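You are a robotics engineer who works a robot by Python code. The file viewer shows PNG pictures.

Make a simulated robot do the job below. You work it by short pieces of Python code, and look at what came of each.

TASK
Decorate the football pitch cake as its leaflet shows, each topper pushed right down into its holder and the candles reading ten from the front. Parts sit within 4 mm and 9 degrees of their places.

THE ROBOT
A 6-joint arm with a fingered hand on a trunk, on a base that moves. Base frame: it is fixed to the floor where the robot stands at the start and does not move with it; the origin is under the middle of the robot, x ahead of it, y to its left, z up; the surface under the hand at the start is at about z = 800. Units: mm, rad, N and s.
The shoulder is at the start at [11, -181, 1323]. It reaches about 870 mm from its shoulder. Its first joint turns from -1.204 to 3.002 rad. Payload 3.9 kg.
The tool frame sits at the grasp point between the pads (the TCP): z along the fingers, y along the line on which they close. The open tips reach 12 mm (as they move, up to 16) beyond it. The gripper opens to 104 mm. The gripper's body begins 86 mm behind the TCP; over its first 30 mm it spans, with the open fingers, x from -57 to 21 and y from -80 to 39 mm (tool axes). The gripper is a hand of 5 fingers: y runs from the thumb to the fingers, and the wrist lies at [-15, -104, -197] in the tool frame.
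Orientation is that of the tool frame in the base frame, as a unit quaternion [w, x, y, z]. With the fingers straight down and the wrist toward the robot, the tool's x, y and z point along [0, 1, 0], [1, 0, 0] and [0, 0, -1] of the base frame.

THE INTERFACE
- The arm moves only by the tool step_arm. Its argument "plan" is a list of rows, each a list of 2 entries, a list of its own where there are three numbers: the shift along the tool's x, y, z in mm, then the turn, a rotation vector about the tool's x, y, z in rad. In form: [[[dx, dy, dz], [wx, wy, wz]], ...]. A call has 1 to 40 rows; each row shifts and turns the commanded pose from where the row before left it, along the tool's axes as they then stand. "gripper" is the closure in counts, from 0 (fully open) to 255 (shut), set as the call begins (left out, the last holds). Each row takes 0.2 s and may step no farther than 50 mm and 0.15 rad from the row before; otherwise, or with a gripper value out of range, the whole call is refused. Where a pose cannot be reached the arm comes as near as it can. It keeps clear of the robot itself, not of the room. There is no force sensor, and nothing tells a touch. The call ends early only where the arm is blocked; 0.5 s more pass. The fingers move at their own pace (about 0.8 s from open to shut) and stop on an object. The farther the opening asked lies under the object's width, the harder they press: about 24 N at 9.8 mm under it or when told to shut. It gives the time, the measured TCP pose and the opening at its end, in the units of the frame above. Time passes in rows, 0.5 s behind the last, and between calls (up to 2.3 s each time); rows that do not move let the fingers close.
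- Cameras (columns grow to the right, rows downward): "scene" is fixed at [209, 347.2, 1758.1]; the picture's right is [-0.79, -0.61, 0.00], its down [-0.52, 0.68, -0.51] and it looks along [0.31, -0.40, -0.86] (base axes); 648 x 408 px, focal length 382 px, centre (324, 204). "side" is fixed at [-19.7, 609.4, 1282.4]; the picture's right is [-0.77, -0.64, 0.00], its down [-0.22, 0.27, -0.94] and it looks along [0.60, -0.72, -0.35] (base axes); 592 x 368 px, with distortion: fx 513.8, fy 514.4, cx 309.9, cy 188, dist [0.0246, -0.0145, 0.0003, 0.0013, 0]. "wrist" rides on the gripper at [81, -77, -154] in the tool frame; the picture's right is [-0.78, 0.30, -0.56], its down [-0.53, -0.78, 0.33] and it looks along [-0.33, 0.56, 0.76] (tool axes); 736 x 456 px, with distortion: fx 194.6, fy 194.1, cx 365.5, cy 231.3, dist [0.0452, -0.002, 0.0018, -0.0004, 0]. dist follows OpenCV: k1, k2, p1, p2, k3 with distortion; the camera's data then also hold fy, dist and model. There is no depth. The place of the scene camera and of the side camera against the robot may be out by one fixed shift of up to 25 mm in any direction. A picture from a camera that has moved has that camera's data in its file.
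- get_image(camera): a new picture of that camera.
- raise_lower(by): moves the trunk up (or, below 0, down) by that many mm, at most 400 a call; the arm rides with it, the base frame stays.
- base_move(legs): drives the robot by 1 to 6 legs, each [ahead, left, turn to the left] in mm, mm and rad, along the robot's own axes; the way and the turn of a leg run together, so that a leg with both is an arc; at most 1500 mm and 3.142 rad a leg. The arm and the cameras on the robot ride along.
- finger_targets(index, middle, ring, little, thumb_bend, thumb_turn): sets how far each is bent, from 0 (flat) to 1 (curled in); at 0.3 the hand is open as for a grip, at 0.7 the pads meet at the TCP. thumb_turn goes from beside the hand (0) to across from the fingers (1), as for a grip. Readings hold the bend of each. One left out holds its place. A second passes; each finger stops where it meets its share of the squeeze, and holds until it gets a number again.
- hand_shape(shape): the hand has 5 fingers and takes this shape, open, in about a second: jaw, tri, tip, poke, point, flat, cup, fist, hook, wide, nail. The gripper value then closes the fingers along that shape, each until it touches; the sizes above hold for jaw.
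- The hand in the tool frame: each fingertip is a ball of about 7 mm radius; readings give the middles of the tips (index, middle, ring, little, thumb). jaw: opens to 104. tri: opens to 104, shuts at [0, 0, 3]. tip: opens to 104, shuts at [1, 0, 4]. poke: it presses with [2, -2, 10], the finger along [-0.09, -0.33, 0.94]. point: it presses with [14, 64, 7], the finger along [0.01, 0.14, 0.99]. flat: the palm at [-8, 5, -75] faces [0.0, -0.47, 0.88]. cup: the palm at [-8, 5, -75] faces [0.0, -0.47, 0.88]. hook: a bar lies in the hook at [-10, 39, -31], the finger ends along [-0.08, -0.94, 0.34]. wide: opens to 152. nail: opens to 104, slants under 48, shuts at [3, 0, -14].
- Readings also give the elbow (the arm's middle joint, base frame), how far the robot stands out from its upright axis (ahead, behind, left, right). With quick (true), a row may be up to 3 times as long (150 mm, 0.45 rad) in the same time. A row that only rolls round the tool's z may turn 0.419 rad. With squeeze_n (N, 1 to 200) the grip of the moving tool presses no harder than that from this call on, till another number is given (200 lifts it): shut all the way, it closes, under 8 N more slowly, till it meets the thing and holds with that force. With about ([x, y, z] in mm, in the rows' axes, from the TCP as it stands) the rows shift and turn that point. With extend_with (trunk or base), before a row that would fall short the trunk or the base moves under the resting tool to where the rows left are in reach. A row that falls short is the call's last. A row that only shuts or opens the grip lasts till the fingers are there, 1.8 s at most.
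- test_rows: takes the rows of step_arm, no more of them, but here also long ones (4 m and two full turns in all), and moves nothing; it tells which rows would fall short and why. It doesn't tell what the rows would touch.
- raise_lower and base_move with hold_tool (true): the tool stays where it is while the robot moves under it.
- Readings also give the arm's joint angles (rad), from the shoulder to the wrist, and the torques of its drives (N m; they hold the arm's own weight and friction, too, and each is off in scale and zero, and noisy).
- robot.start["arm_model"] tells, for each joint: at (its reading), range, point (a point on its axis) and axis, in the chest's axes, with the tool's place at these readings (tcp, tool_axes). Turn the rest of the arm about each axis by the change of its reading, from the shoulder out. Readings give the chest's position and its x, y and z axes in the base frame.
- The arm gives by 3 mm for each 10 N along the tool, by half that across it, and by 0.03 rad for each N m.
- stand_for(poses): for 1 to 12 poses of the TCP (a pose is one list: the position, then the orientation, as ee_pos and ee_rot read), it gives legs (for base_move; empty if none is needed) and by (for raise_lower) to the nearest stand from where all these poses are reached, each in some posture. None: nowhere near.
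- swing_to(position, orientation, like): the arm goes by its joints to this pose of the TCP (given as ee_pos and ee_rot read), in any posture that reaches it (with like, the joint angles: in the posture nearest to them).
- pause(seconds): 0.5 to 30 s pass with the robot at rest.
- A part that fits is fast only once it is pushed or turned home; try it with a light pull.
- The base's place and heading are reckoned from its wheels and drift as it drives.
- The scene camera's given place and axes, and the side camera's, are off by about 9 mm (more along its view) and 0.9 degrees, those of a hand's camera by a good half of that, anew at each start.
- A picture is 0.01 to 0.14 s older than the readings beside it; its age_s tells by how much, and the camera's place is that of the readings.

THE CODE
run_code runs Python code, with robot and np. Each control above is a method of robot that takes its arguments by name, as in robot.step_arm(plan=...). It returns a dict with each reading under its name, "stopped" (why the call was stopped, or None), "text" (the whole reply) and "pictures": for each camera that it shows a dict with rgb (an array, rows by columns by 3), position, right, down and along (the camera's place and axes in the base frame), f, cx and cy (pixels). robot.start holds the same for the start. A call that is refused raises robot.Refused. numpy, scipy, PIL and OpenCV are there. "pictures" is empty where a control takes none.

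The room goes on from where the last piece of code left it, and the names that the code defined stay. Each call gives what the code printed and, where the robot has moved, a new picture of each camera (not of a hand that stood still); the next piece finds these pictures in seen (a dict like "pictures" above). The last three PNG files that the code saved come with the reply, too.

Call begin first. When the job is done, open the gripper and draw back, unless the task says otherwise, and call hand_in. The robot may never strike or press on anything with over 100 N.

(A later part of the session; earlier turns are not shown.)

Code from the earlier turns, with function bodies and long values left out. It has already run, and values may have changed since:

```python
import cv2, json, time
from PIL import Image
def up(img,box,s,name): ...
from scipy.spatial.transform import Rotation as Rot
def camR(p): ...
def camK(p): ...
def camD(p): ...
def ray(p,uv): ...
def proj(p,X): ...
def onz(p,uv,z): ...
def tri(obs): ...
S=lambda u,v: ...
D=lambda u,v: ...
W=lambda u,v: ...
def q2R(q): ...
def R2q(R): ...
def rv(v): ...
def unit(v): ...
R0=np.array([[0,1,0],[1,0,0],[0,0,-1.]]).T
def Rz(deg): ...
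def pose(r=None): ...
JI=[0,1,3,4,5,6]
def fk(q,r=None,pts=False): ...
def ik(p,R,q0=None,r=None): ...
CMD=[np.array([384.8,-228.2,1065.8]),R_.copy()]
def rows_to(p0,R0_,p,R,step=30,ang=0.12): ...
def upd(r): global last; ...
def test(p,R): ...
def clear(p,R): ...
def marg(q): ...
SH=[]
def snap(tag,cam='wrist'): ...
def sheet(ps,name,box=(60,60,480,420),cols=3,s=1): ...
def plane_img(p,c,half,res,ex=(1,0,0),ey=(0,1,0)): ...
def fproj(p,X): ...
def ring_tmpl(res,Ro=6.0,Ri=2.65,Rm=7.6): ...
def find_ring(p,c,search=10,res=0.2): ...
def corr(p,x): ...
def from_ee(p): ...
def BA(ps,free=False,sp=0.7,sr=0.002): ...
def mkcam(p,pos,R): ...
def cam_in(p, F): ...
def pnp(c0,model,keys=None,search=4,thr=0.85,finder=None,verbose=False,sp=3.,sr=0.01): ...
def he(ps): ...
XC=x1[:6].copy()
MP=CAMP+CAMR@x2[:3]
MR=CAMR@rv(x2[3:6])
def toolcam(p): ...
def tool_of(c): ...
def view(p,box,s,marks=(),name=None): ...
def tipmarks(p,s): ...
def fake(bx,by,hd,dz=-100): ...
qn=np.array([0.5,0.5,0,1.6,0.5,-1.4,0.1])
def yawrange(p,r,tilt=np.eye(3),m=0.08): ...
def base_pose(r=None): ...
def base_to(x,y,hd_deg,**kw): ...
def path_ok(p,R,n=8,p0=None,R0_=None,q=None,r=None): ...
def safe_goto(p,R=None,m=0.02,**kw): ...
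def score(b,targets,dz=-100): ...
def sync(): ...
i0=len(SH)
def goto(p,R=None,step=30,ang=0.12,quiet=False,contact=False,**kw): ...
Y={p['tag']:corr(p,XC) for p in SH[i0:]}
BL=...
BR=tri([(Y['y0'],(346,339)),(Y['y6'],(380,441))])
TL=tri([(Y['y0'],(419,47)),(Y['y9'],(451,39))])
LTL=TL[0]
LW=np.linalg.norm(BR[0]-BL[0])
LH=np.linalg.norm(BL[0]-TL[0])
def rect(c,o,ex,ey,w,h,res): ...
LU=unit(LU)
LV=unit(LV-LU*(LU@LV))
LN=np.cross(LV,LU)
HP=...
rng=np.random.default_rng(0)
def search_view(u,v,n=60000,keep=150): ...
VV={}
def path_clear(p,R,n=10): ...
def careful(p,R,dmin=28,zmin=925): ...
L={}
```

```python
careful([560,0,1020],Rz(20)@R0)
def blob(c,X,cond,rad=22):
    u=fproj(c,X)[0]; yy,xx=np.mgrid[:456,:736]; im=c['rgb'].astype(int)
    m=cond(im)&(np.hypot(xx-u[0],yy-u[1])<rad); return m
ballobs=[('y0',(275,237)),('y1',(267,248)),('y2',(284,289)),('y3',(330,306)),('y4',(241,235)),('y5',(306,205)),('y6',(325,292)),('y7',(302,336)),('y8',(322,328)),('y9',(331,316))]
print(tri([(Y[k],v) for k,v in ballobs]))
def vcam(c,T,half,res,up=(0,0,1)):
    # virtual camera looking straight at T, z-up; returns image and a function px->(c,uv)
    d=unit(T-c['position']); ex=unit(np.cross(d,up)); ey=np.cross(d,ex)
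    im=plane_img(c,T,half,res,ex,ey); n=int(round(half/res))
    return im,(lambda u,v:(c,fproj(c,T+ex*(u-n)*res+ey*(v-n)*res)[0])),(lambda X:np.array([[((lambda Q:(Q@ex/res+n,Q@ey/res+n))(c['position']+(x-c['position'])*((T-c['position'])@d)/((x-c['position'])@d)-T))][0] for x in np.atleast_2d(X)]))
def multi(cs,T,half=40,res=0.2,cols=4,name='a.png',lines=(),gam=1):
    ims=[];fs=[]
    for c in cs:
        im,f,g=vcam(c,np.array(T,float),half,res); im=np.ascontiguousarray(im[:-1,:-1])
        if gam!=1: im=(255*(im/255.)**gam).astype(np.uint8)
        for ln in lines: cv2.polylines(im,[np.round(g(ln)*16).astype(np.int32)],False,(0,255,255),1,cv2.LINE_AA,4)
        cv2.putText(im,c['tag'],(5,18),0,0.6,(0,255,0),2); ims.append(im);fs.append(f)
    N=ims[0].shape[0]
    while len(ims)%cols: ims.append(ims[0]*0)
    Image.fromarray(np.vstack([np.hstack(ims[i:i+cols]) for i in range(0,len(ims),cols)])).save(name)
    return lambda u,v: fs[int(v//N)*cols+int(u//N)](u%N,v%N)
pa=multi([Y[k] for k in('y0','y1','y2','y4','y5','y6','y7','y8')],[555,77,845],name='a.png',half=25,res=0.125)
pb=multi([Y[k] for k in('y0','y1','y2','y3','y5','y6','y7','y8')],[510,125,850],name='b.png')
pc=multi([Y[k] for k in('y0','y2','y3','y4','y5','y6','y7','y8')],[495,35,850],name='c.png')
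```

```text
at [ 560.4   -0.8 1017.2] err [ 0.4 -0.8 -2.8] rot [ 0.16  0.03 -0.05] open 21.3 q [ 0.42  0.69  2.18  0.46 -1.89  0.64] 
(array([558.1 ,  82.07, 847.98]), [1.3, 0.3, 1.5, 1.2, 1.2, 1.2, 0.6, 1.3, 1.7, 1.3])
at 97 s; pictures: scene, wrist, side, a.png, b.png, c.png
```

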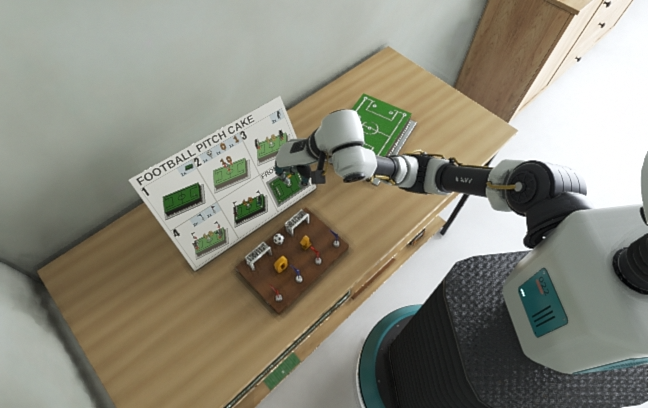

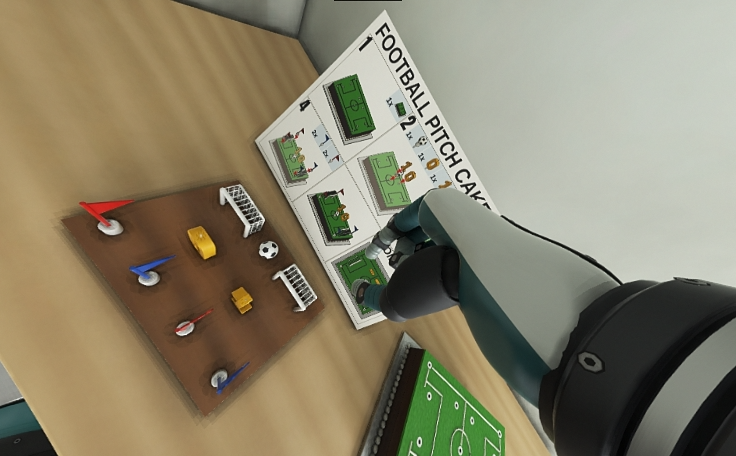

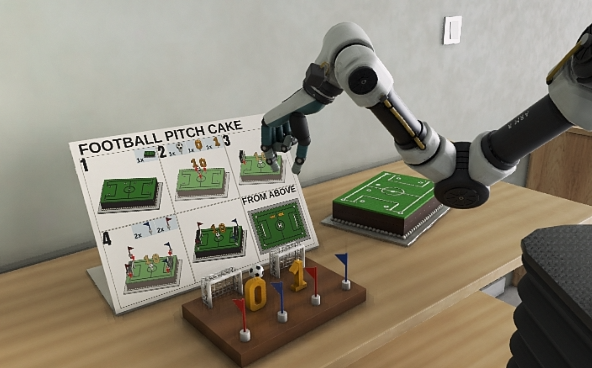

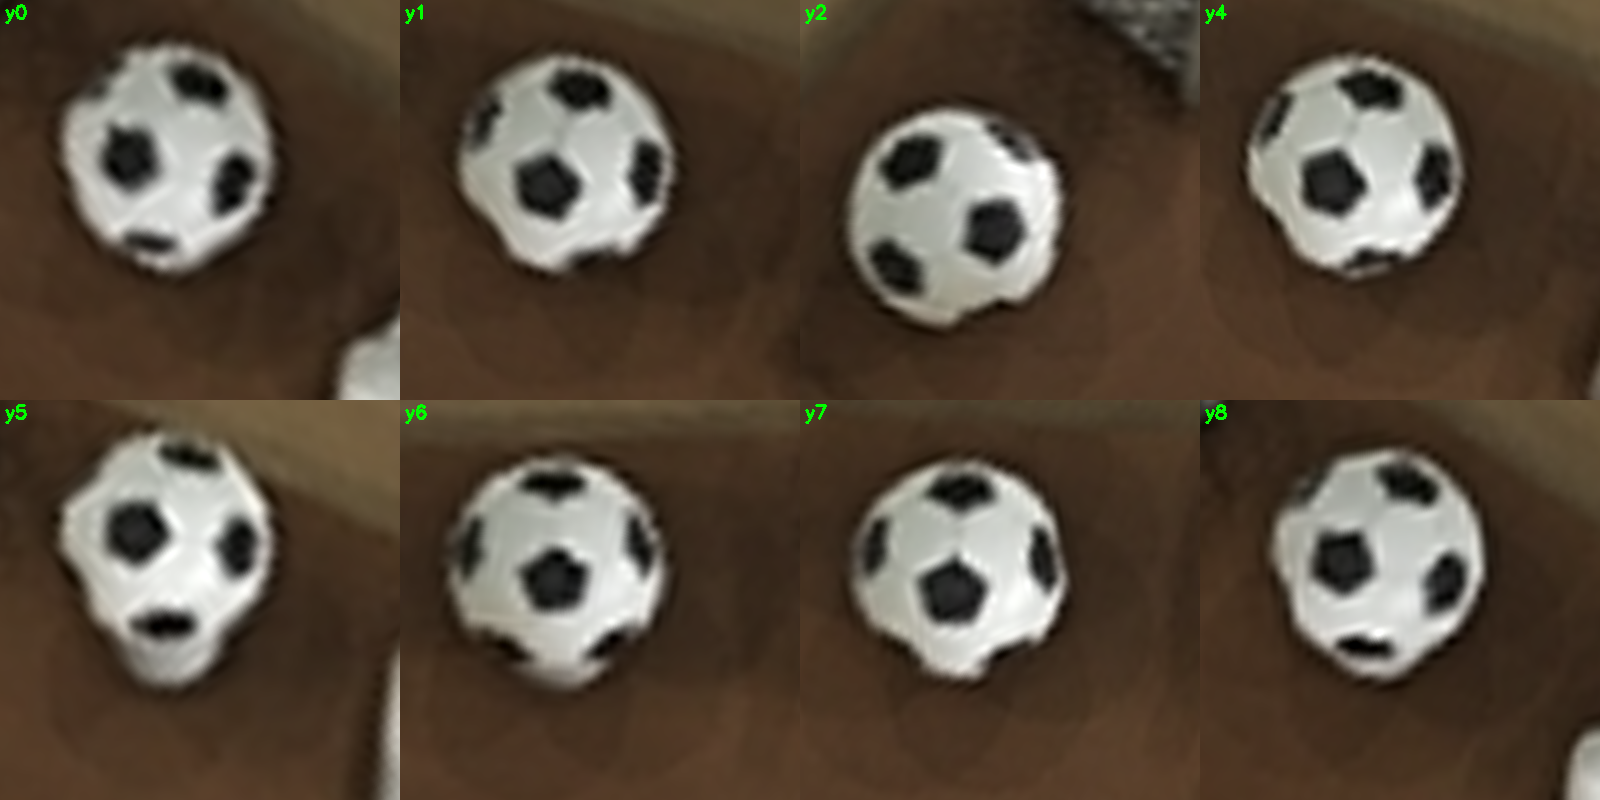

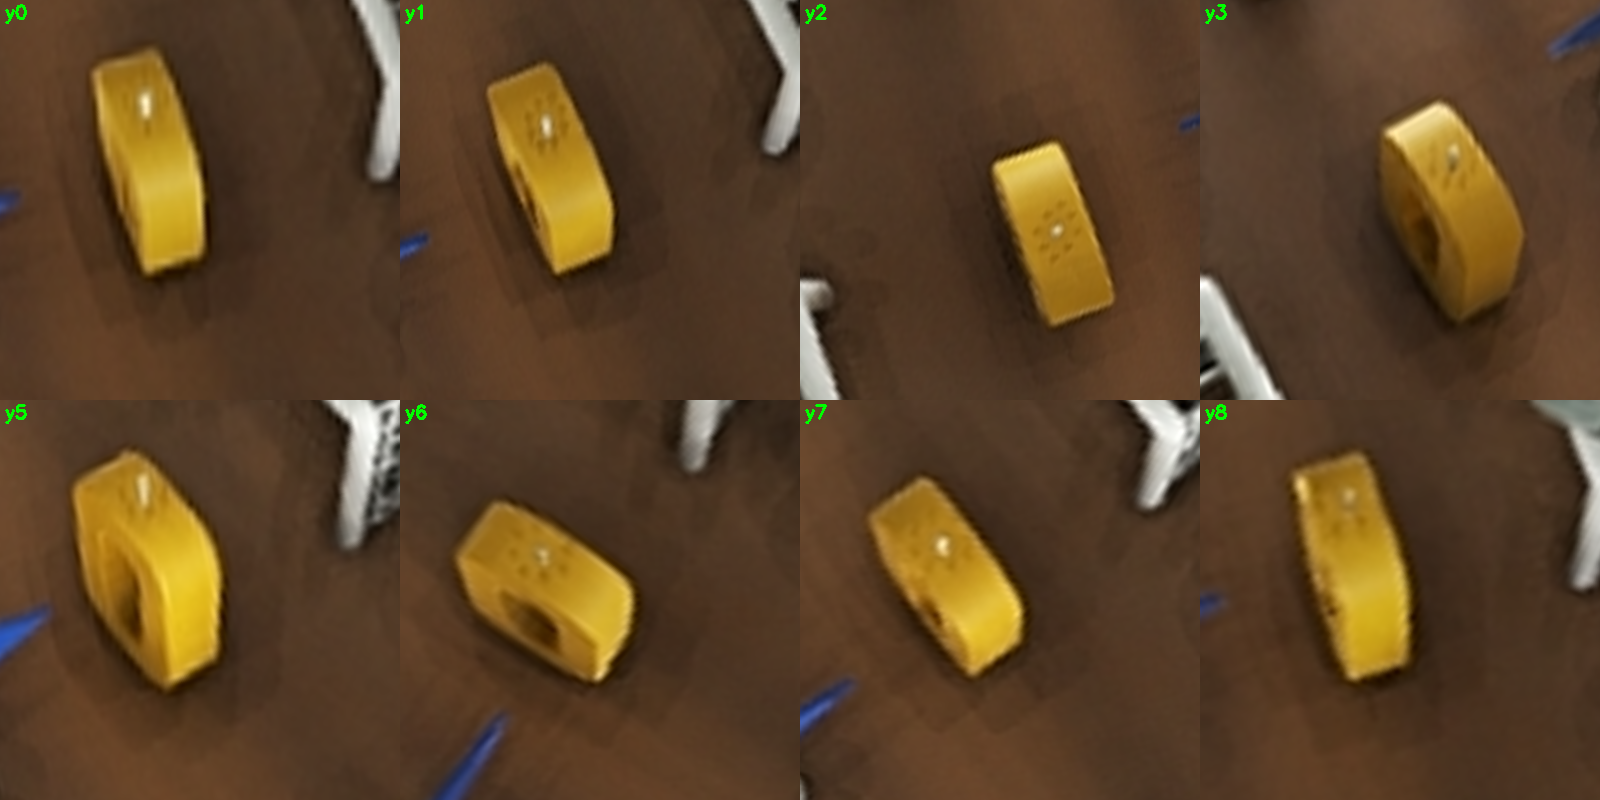

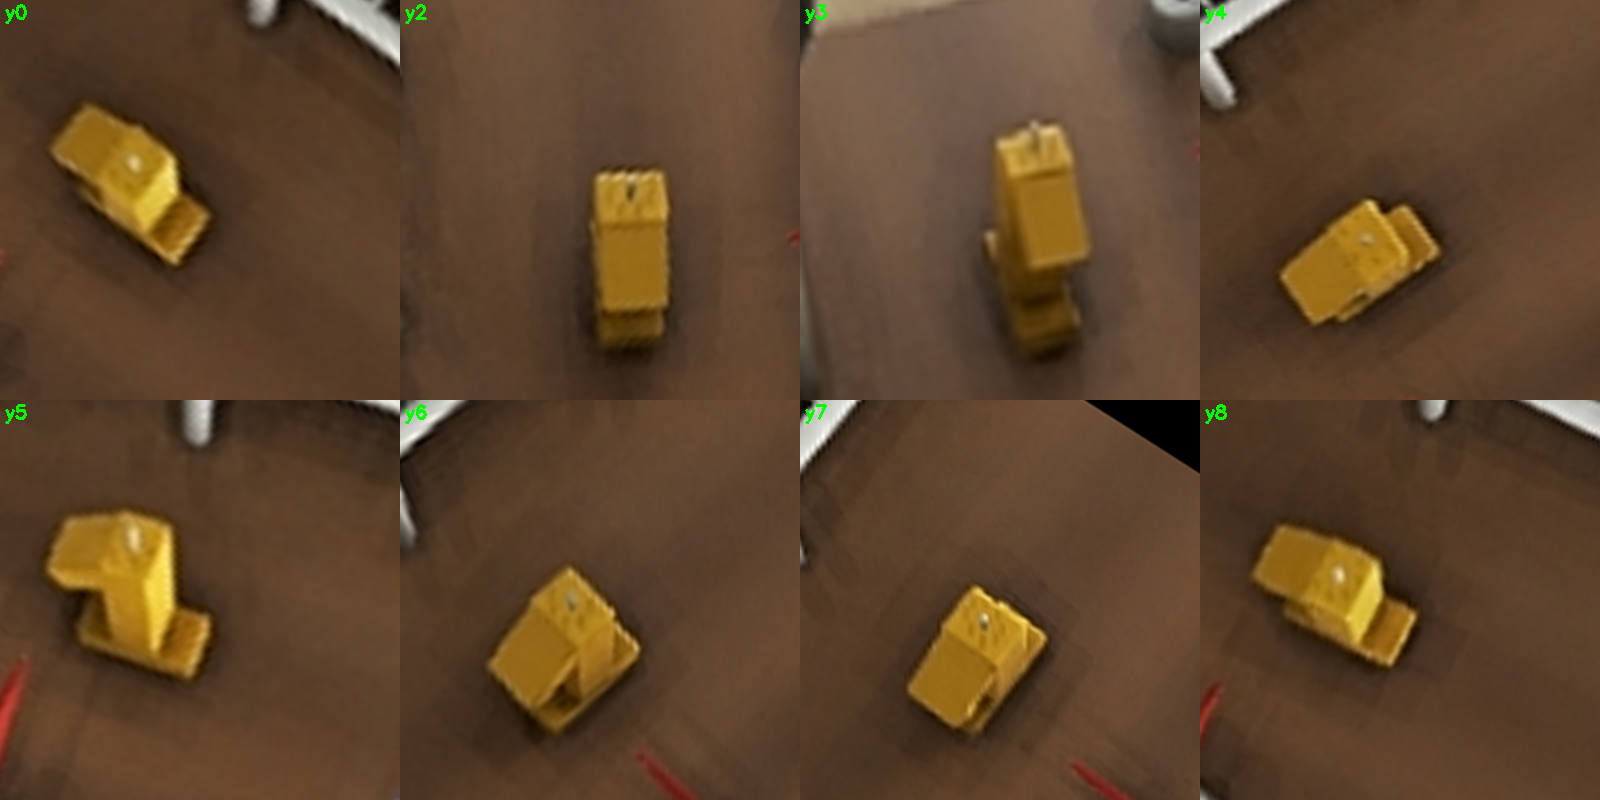

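```python
def T(f,pts,n=''):
    X,r=tri([f(*p) for p in pts]); print(n,X,r); return X
T(pa,[(167,158),(565,163),(955,216),(1355,167),(165,538),(555,565),(958,568),(1379,560)],'ball')
T(pa,[(128,158),(548,186),(911,160),(1333,184),(135,531),(554,580),(952,593),(1341,562)],'pent front')
T(pa,[(198,83),(579,89),(897,268),(1371,89),(189,456),(554,482),(961,490),(1409,484)],'pent back')
T(pb,[(145,98),(546,122),(1057,230),(1454,150),(141,479),(542,552),(942,542),(1349,493)],'wick0')
T(pc,[(133,159),(631,180),(1035,125),(1366,237),(133,530),(571,598),(984,618),(1338,571)],'wick1')
T(pc,[(50,151),(666,308),(1090,256),(1314,324),(48,569),(530,709),(957,729),(1253,574)],'1 nose front')
T(pc,[(88,103),(599,311),(1029,266),(1280,277),(65,518),(489,666),(908,688),(1279,525)],'1 nose back')
T(pc,[(212,214),(1408,206),(210,614),(1417,605)],'1 foot right back top')
T(pc,[(177,264),(1439,252),(193,664),(640,649),(1046,637),(1391,656)],'1 foot right front top')
pa=multi([Y[k] for k in('y0','y1','y2','y3','y5','y6','y7','y9')],[580,150,845],name='a.png',half=50,res=0.22)
pb=multi([Y[k] for k in('y0','y1','y2','y4','y5','y6','y7','y8')],[552,10,845],name='b.png',half=50,res=0.22)
pc=multi([Y[k] for k in('y0','y1','y3','y4','y5','y8','y9','y10')],[458,130,850],name='c.png',half=40,res=0.18)
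```

```text
ball [557.11  82.21 850.86] [1.4, 0.5, 1.0, 1.2, 1.3, 1.0, 0.5, 1.6]
pent front [554.26  83.6  856.11] [3.2, 2.0, 10.9, 2.7, 1.8, 0.8, 1.6, 2.2]
pent back [565.11  83.37 855.03] [0.4, 2.0, 10.8, 0.5, 2.7, 3.5, 2.6, 1.8]
wick0 [504.59 134.47 885.63] [1.0, 0.7, 1.5, 0.6, 1.2, 0.8, 0.5, 0.5]
wick1 [491.97  46.15 886.16] [0.8, 0.4, 1.2, 1.2, 0.8, 0.5, 0.5, 1.1]
1 nose front [488.8   63.27 865.1 ] [1.2, 0.9, 0.9, 1.2, 1.2, 0.6, 0.5, 1.0]
1 nose back [499.97  61.6  865.84] [0.8, 1.3, 1.5, 1.8, 1.1, 0.4, 0.8, 1.3]
1 foot right back top [495.1   32.66 841.05] [0.7, 1.8, 0.5, 1.5]
1 foot right front top [484.    34.54 837.15] [1.7, 1.7, 1.4, 0.7, 0.3, 1.4]
at 97 s; pictures: a.png, b.png, c.png
```

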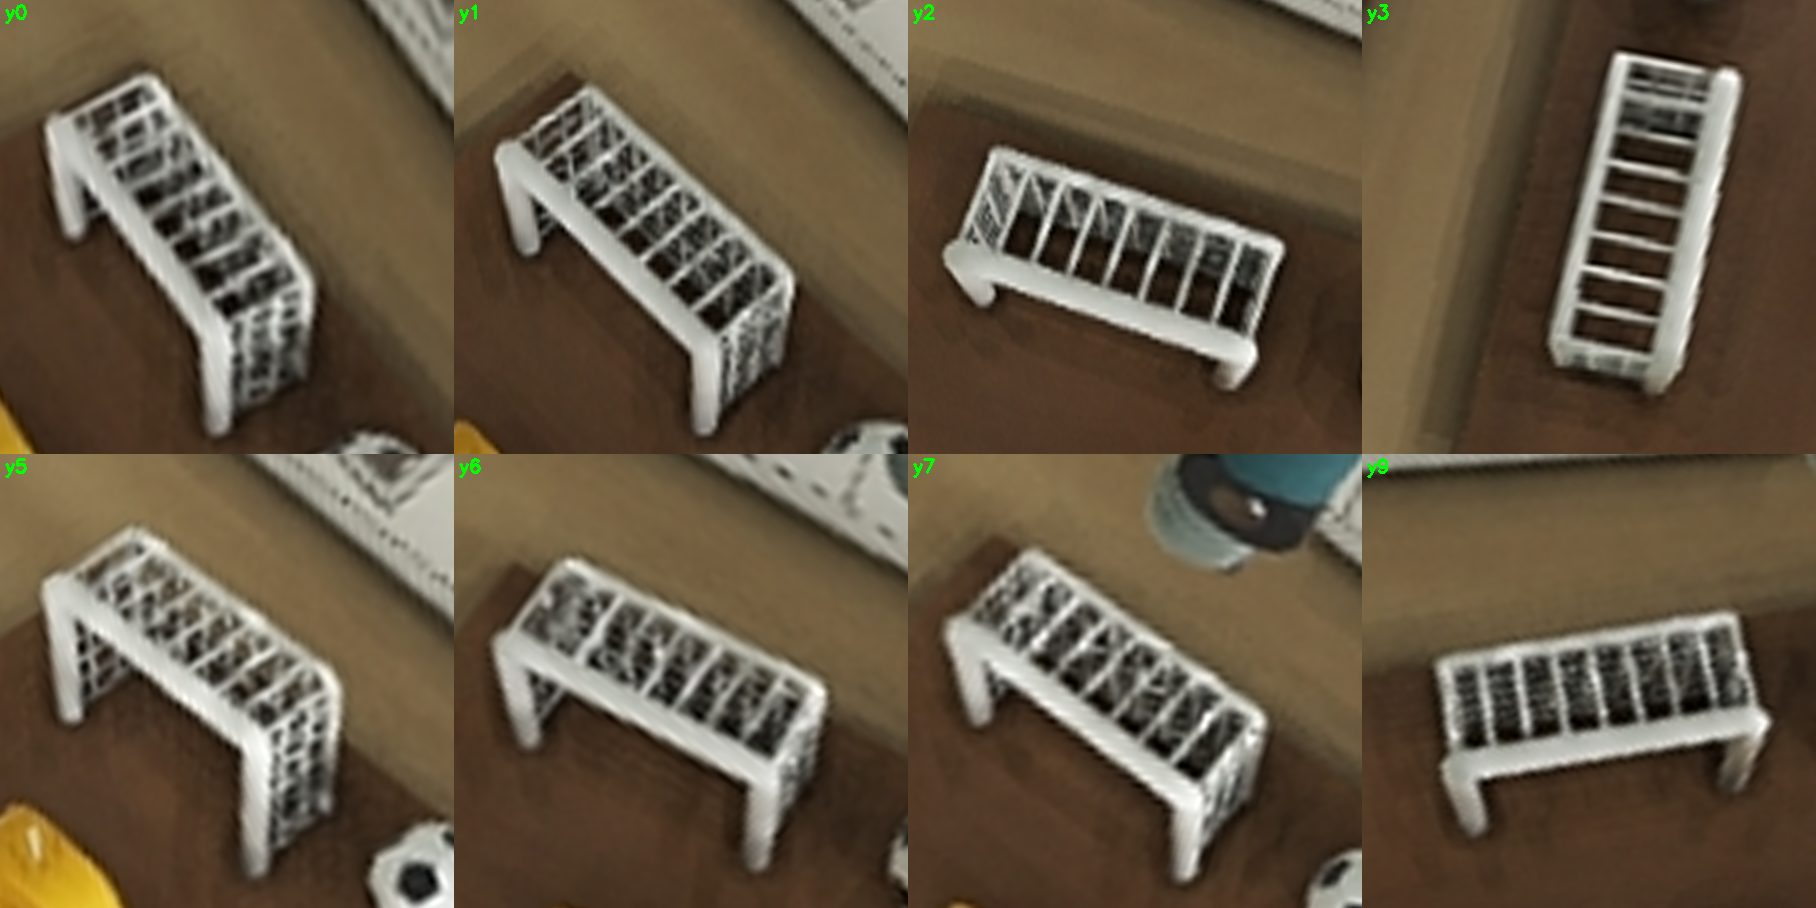

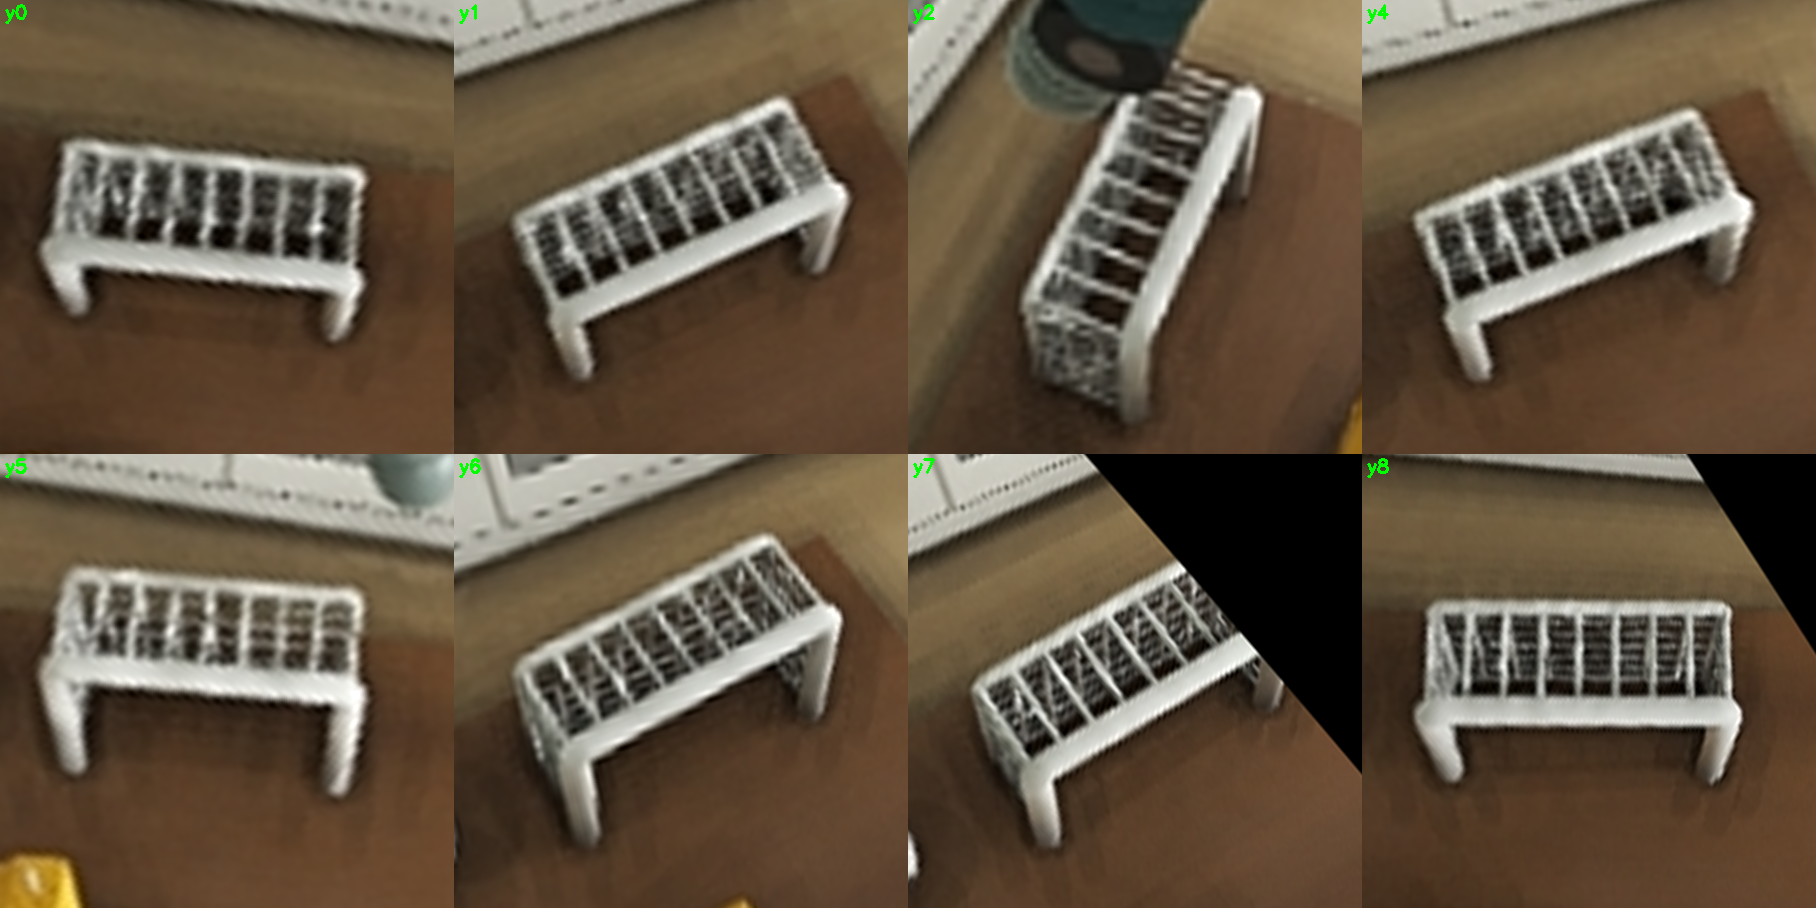

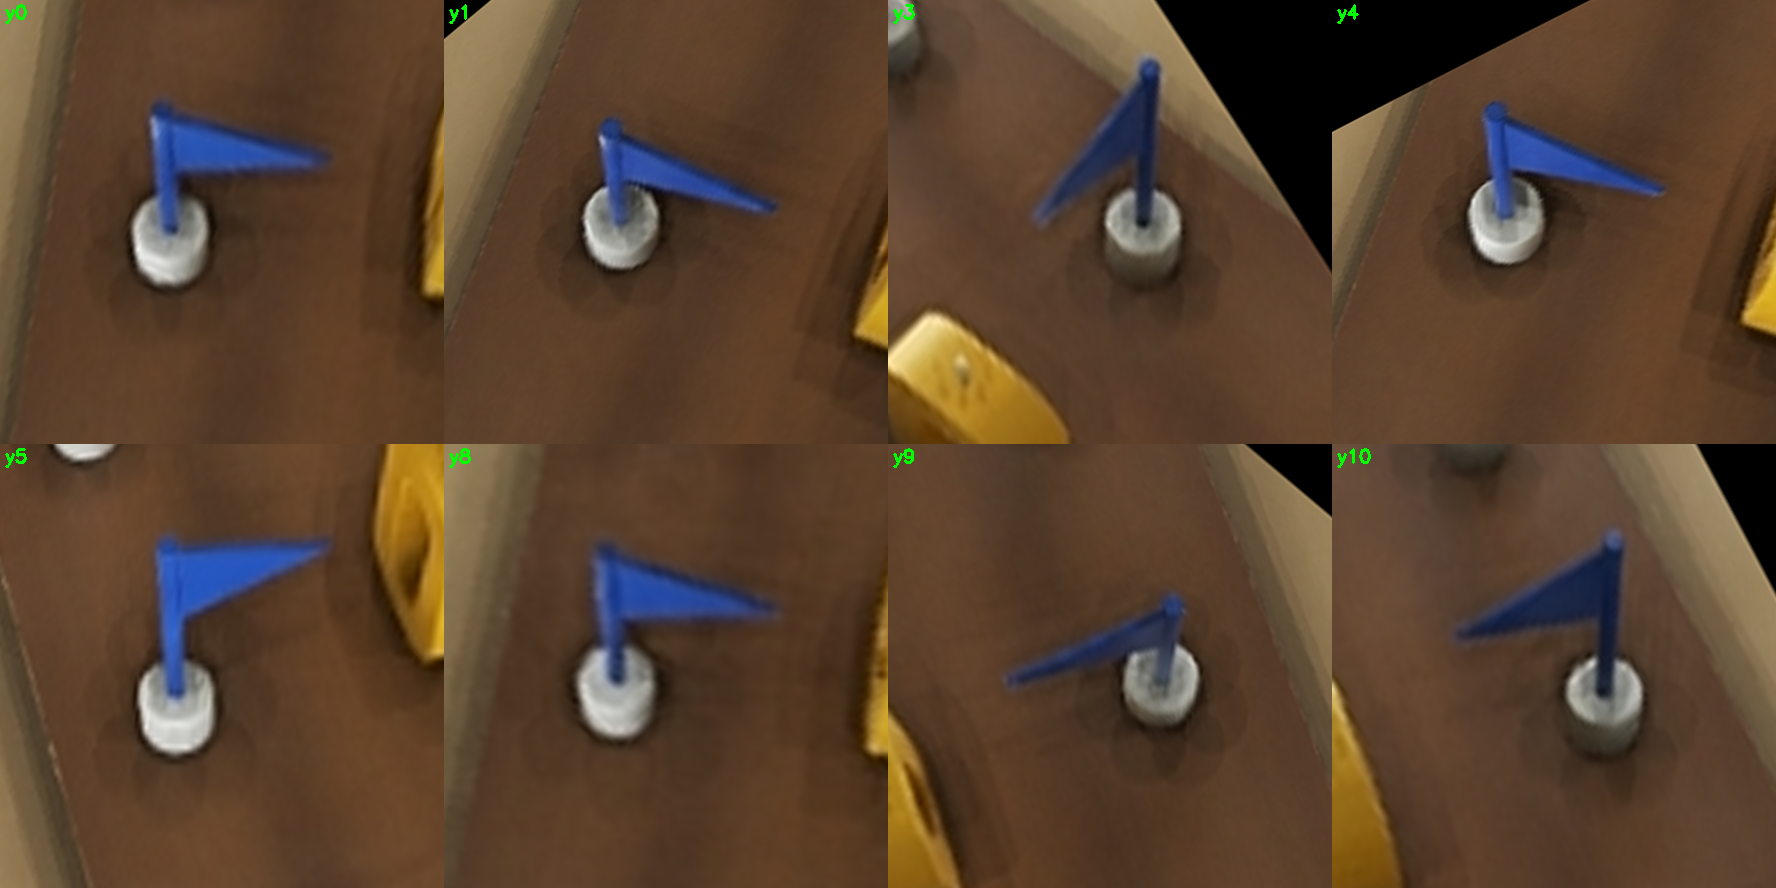

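```python
T(pa,[(60,130),(510,157),(959,258),(1725,80),(58,594),(508,646),(960,633),(1458,771)],'GL top left')
T(pa,[(214,333),(706,347),(1244,351),(256,744),(763,776),(1187,799),(1755,719)],'GL top right')
T(pa,[(75,230),(526,244),(984,294),(70,712),(530,735),(980,715),(1474,825)],'GL foot left')
T(pa,[(217,424),(704,423),(1229,378),(256,866),(758,858),(1184,870),(1732,780)],'GL foot right')
T(pa,[(149,80),(588,94),(998,155),(1621,59),(135,533),(570,565),(1031,554),(1445,665)],'GL back left')
T(pa,[(307,280),(789,279),(1277,247),(1558,342),(333,684),(818,691),(1260,720),(1729,620)],'GL back right')
T(pb,[(58,254),(566,318),(1136,335),(1463,318),(56,676),(577,752),(1040,775),(1432,714)],'GR top left')
T(pb,[(350,281),(833,197),(1246,100),(1738,209),(351,692),(825,620),(1727,714)],'GR top right')
T(pb,[(76,303),(580,368),(1134,408),(1479,370),(73,762),(587,834),(1048,835),(1451,770)],'GR foot left')
T(pb,[(339,328),(817,262),(1721,269),(338,785),(813,708),(1712,772)],'GR foot right')
T(pc,[(161,109),(610,128),(1149,68),(1496,112),(167,546),(605,552),(1173,603),(1613,541)],'f2 top')
T(pc,[(170,226),(621,219),(1143,221),(1507,212),(176,691),(617,677),(1162,678),(1604,689)],'f2 collar top')
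T(pc,[(330,159),(776,208),(1036,220),(1664,189),(331,546),(780,609),(1006,682),(1456,636)],'f2 tip')
T(pc,[(170,252),(621,233),(1143,252),(1507,229),(176,722),(617,706),(1161,694),(1604,723)],'f2 collar bot')
print(tri([(Y['y0'],(114,176)),(Y['y5'],(126,143)),(Y['y6'],(185,208)),(Y['y9'],(122,333)),(Y['y10'],(196,430))]))
print(tri([(Y['y0'],(172,386)),(Y['y5'],(240,352)),(Y['y1'],(232,443)),(Y['y8'],(103,333))]))
print(tri([(Y['y1'],(338,309)),(Y['y4'],(331,273)),(Y['y6'],(355,388))]))
for p in SH[i0:i0+11]: print(p['tag'],p['robot x, y, heading'],pose(p)[1].T@(p['position']-pose(p)[0]))
```

```text
GL top left [548.73 163.73 906.9 ] [3.9, 1.9, 12.5, 29.5, 11.3, 6.0, 2.5, 18.8]
GL top right [553.59 123.1  869.31] [1.2, 0.9, 0.3, 0.8, 0.6, 0.5, 0.8]
GL foot left [562.06 181.97 825.85] [1.3, 0.7, 0.4, 1.3, 1.8, 0.7, 1.4]
GL foot right [553.7  122.6  826.04] [1.4, 0.9, 0.4, 1.4, 1.3, 0.9, 1.5]
GL back left [567.37 161.11 908.06] [4.3, 2.4, 12.3, 28.5, 10.2, 5.6, 2.4, 18.4]
GL back right [586.39 129.66 842.63] [1.5, 5.1, 12.1, 45.7, 7.1, 9.0, 7.4, 14.3]
GR top left [541.38  44.09 869.57] [1.4, 0.2, 1.0, 1.2, 0.8, 1.5, 0.6, 1.2]
GR top right [533.71 -14.15 868.6 ] [1.0, 0.5, 0.7, 1.1, 1.2, 0.9, 1.1]
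GR foot left [541.54  44.68 827.97] [1.3, 0.4, 1.1, 1.5, 0.9, 1.1, 0.5, 1.5]
GR foot right [532.42 -14.36 829.67] [0.6, 0.3, 0.6, 0.6, 1.0, 1.2]
f2 top [449.   133.12 892.21] [0.9, 0.9, 1.4, 1.0, 1.4, 1.1, 0.6, 0.9]
f2 collar top [449.12 133.16 838.37] [0.9, 1.4, 1.4, 0.9, 1.5, 0.8, 1.2, 0.6]
f2 tip [476.54 129.31 879.31] [0.9, 0.8, 1.2, 1.2, 1.1, 0.9, 0.9, 0.6]
f2 collar bot [448.73 133.4  823.88] [0.8, 0.9, 1.7, 1.3, 1.6, 1.4, 1.3, 0.8]
(array([439.16, 229.15, 826.65]), [0.8, 0.8, 1.1, 0.1, 1.1])
(array([402.78, -24.81, 827.03]), [2.6, 0.6, 0.9, 2.4])
(array([550.41, -32.15, 865.78]), [7.0, 2.3, 5.0])
y0 [-39.9, -28.7, 0.749] [  80.74  -77.2  -153.87]
y1 [-39.9, -28.8, 0.749] [  80.23  -76.48 -155.02]
y2 [-39.9, -28.8, 0.749] [  81.69  -76.39 -156.03]
y3 [-39.9, -28.8, 0.749] [  79.81  -75.88 -155.03]
y4 [-39.9, -28.7, 0.749] [  81.24  -77.68 -155.87]
y5 [-39.9, -28.7, 0.749] [  80.06  -76.36 -154.42]
y6 [-39.9, -28.8, 0.749] [  79.02  -77.08 -154.4 ]
y7 [-39.9, -28.8, 0.749] [  80.71  -77.73 -155.22]
y8 [-39.9, -28.8, 0.749] [  80.7   -78.2  -154.36]
y9 [-39.9, -28.8, 0.749] [  79.99  -76.89 -153.96]
y10 [-39.9, -28.8, 0.749] [  80.64  -75.09 -154.21]
at 97 s; pictures: none, as the robot has not moved
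```

```python
PK={}
def K(n,f,pts): PK[n]=[f(*p) for p in pts]
K('GLtR',pa,[(214,333),(706,347),(1244,351),(1725,80),(256,744),(763,776),(1187,799),(1755,719)][:3]+[(256,744),(763,776),(1187,799),(1755,719)])
K('GLtL',pa,[(60,130),(510,157),(959,258),(58,594),(508,646),(960,633),(1458,771)]); 
K('GLbL',pa,[(149,80),(588,94),(998,155),(135,533),(570,565),(1031,554),(1445,665)])
K('GLbR',pa,[(307,280),(789,279),(1277,247),(1621,59),(333,684),(818,691),(1260,720),(1729,620)])
PK['GLtR'].append(pa(1725,80))
K('GRtL',pb,[(58,254),(566,318),(1136,335),(1463,318),(56,676),(577,752),(1040,775),(1432,714)])
K('GRtR',pb,[(350,281),(833,197),(1246,100),(1738,209),(351,692),(825,620),(1727,714)])
K('f2top',pc,[(161,109),(610,128),(1149,68),(1496,112),(167,546),(605,552),(1173,603),(1613,541)])
K('f2col',pc,[(170,226),(621,219),(1143,221),(1507,212),(176,691),(617,677),(1162,678),(1604,689)])
K('f2tip',pc,[(330,159),(776,208),(1036,220),(1664,189),(331,546),(780,609),(1006,682),(1456,636)])
_a=multi([Y[k] for k in('y0','y1','y2','y4','y5','y6','y7','y8')],[555,77,845],name='z.png',half=25,res=0.125)
_b=multi([Y[k] for k in('y0','y1','y2','y3','y5','y6','y7','y8')],[510,125,850],name='z.png')
_c=multi([Y[k] for k in('y0','y2','y3','y4','y5','y6','y7','y8')],[495,35,850],name='z.png')
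K('ball',_a,[(167,158),(565,163),(955,216),(1355,167),(165,538),(555,565),(958,568),(1379,560)])
K('w0',_b,[(145,98),(546,122),(1057,230),(1454,150),(141,479),(542,552),(942,542),(1349,493)])
K('w1',_c,[(133,159),(631,180),(1035,125),(1366,237),(133,530),(571,598),(984,618),(1338,571)])
K('n1f',_c,[(50,151),(666,308),(1090,256),(1314,324),(48,569),(530,709),(957,729),(1253,574)])
K('n1b',_c,[(88,103),(599,311),(1029,266),(1280,277),(65,518),(489,666),(908,688),(1279,525)])
pa=multi([Y[k] for k in('y0','y1','y2','y5','y6','y7','y8','y10')],[468,198,855],name='a.png',half=40,res=0.18)
pb=multi([Y[k] for k in('y0','y1','y2','y3','y5','y6','y8','y10')],[448,63,855],name='b.png',half=40,res=0.18)
pc=multi([Y[k] for k in('y0','y1','y2','y3','y4','y5','y8','y10')],[438,-5,855],name='c.png',half=40,res=0.18)
```

```text
at 97 s; pictures: a.png, b.png, c.png
```

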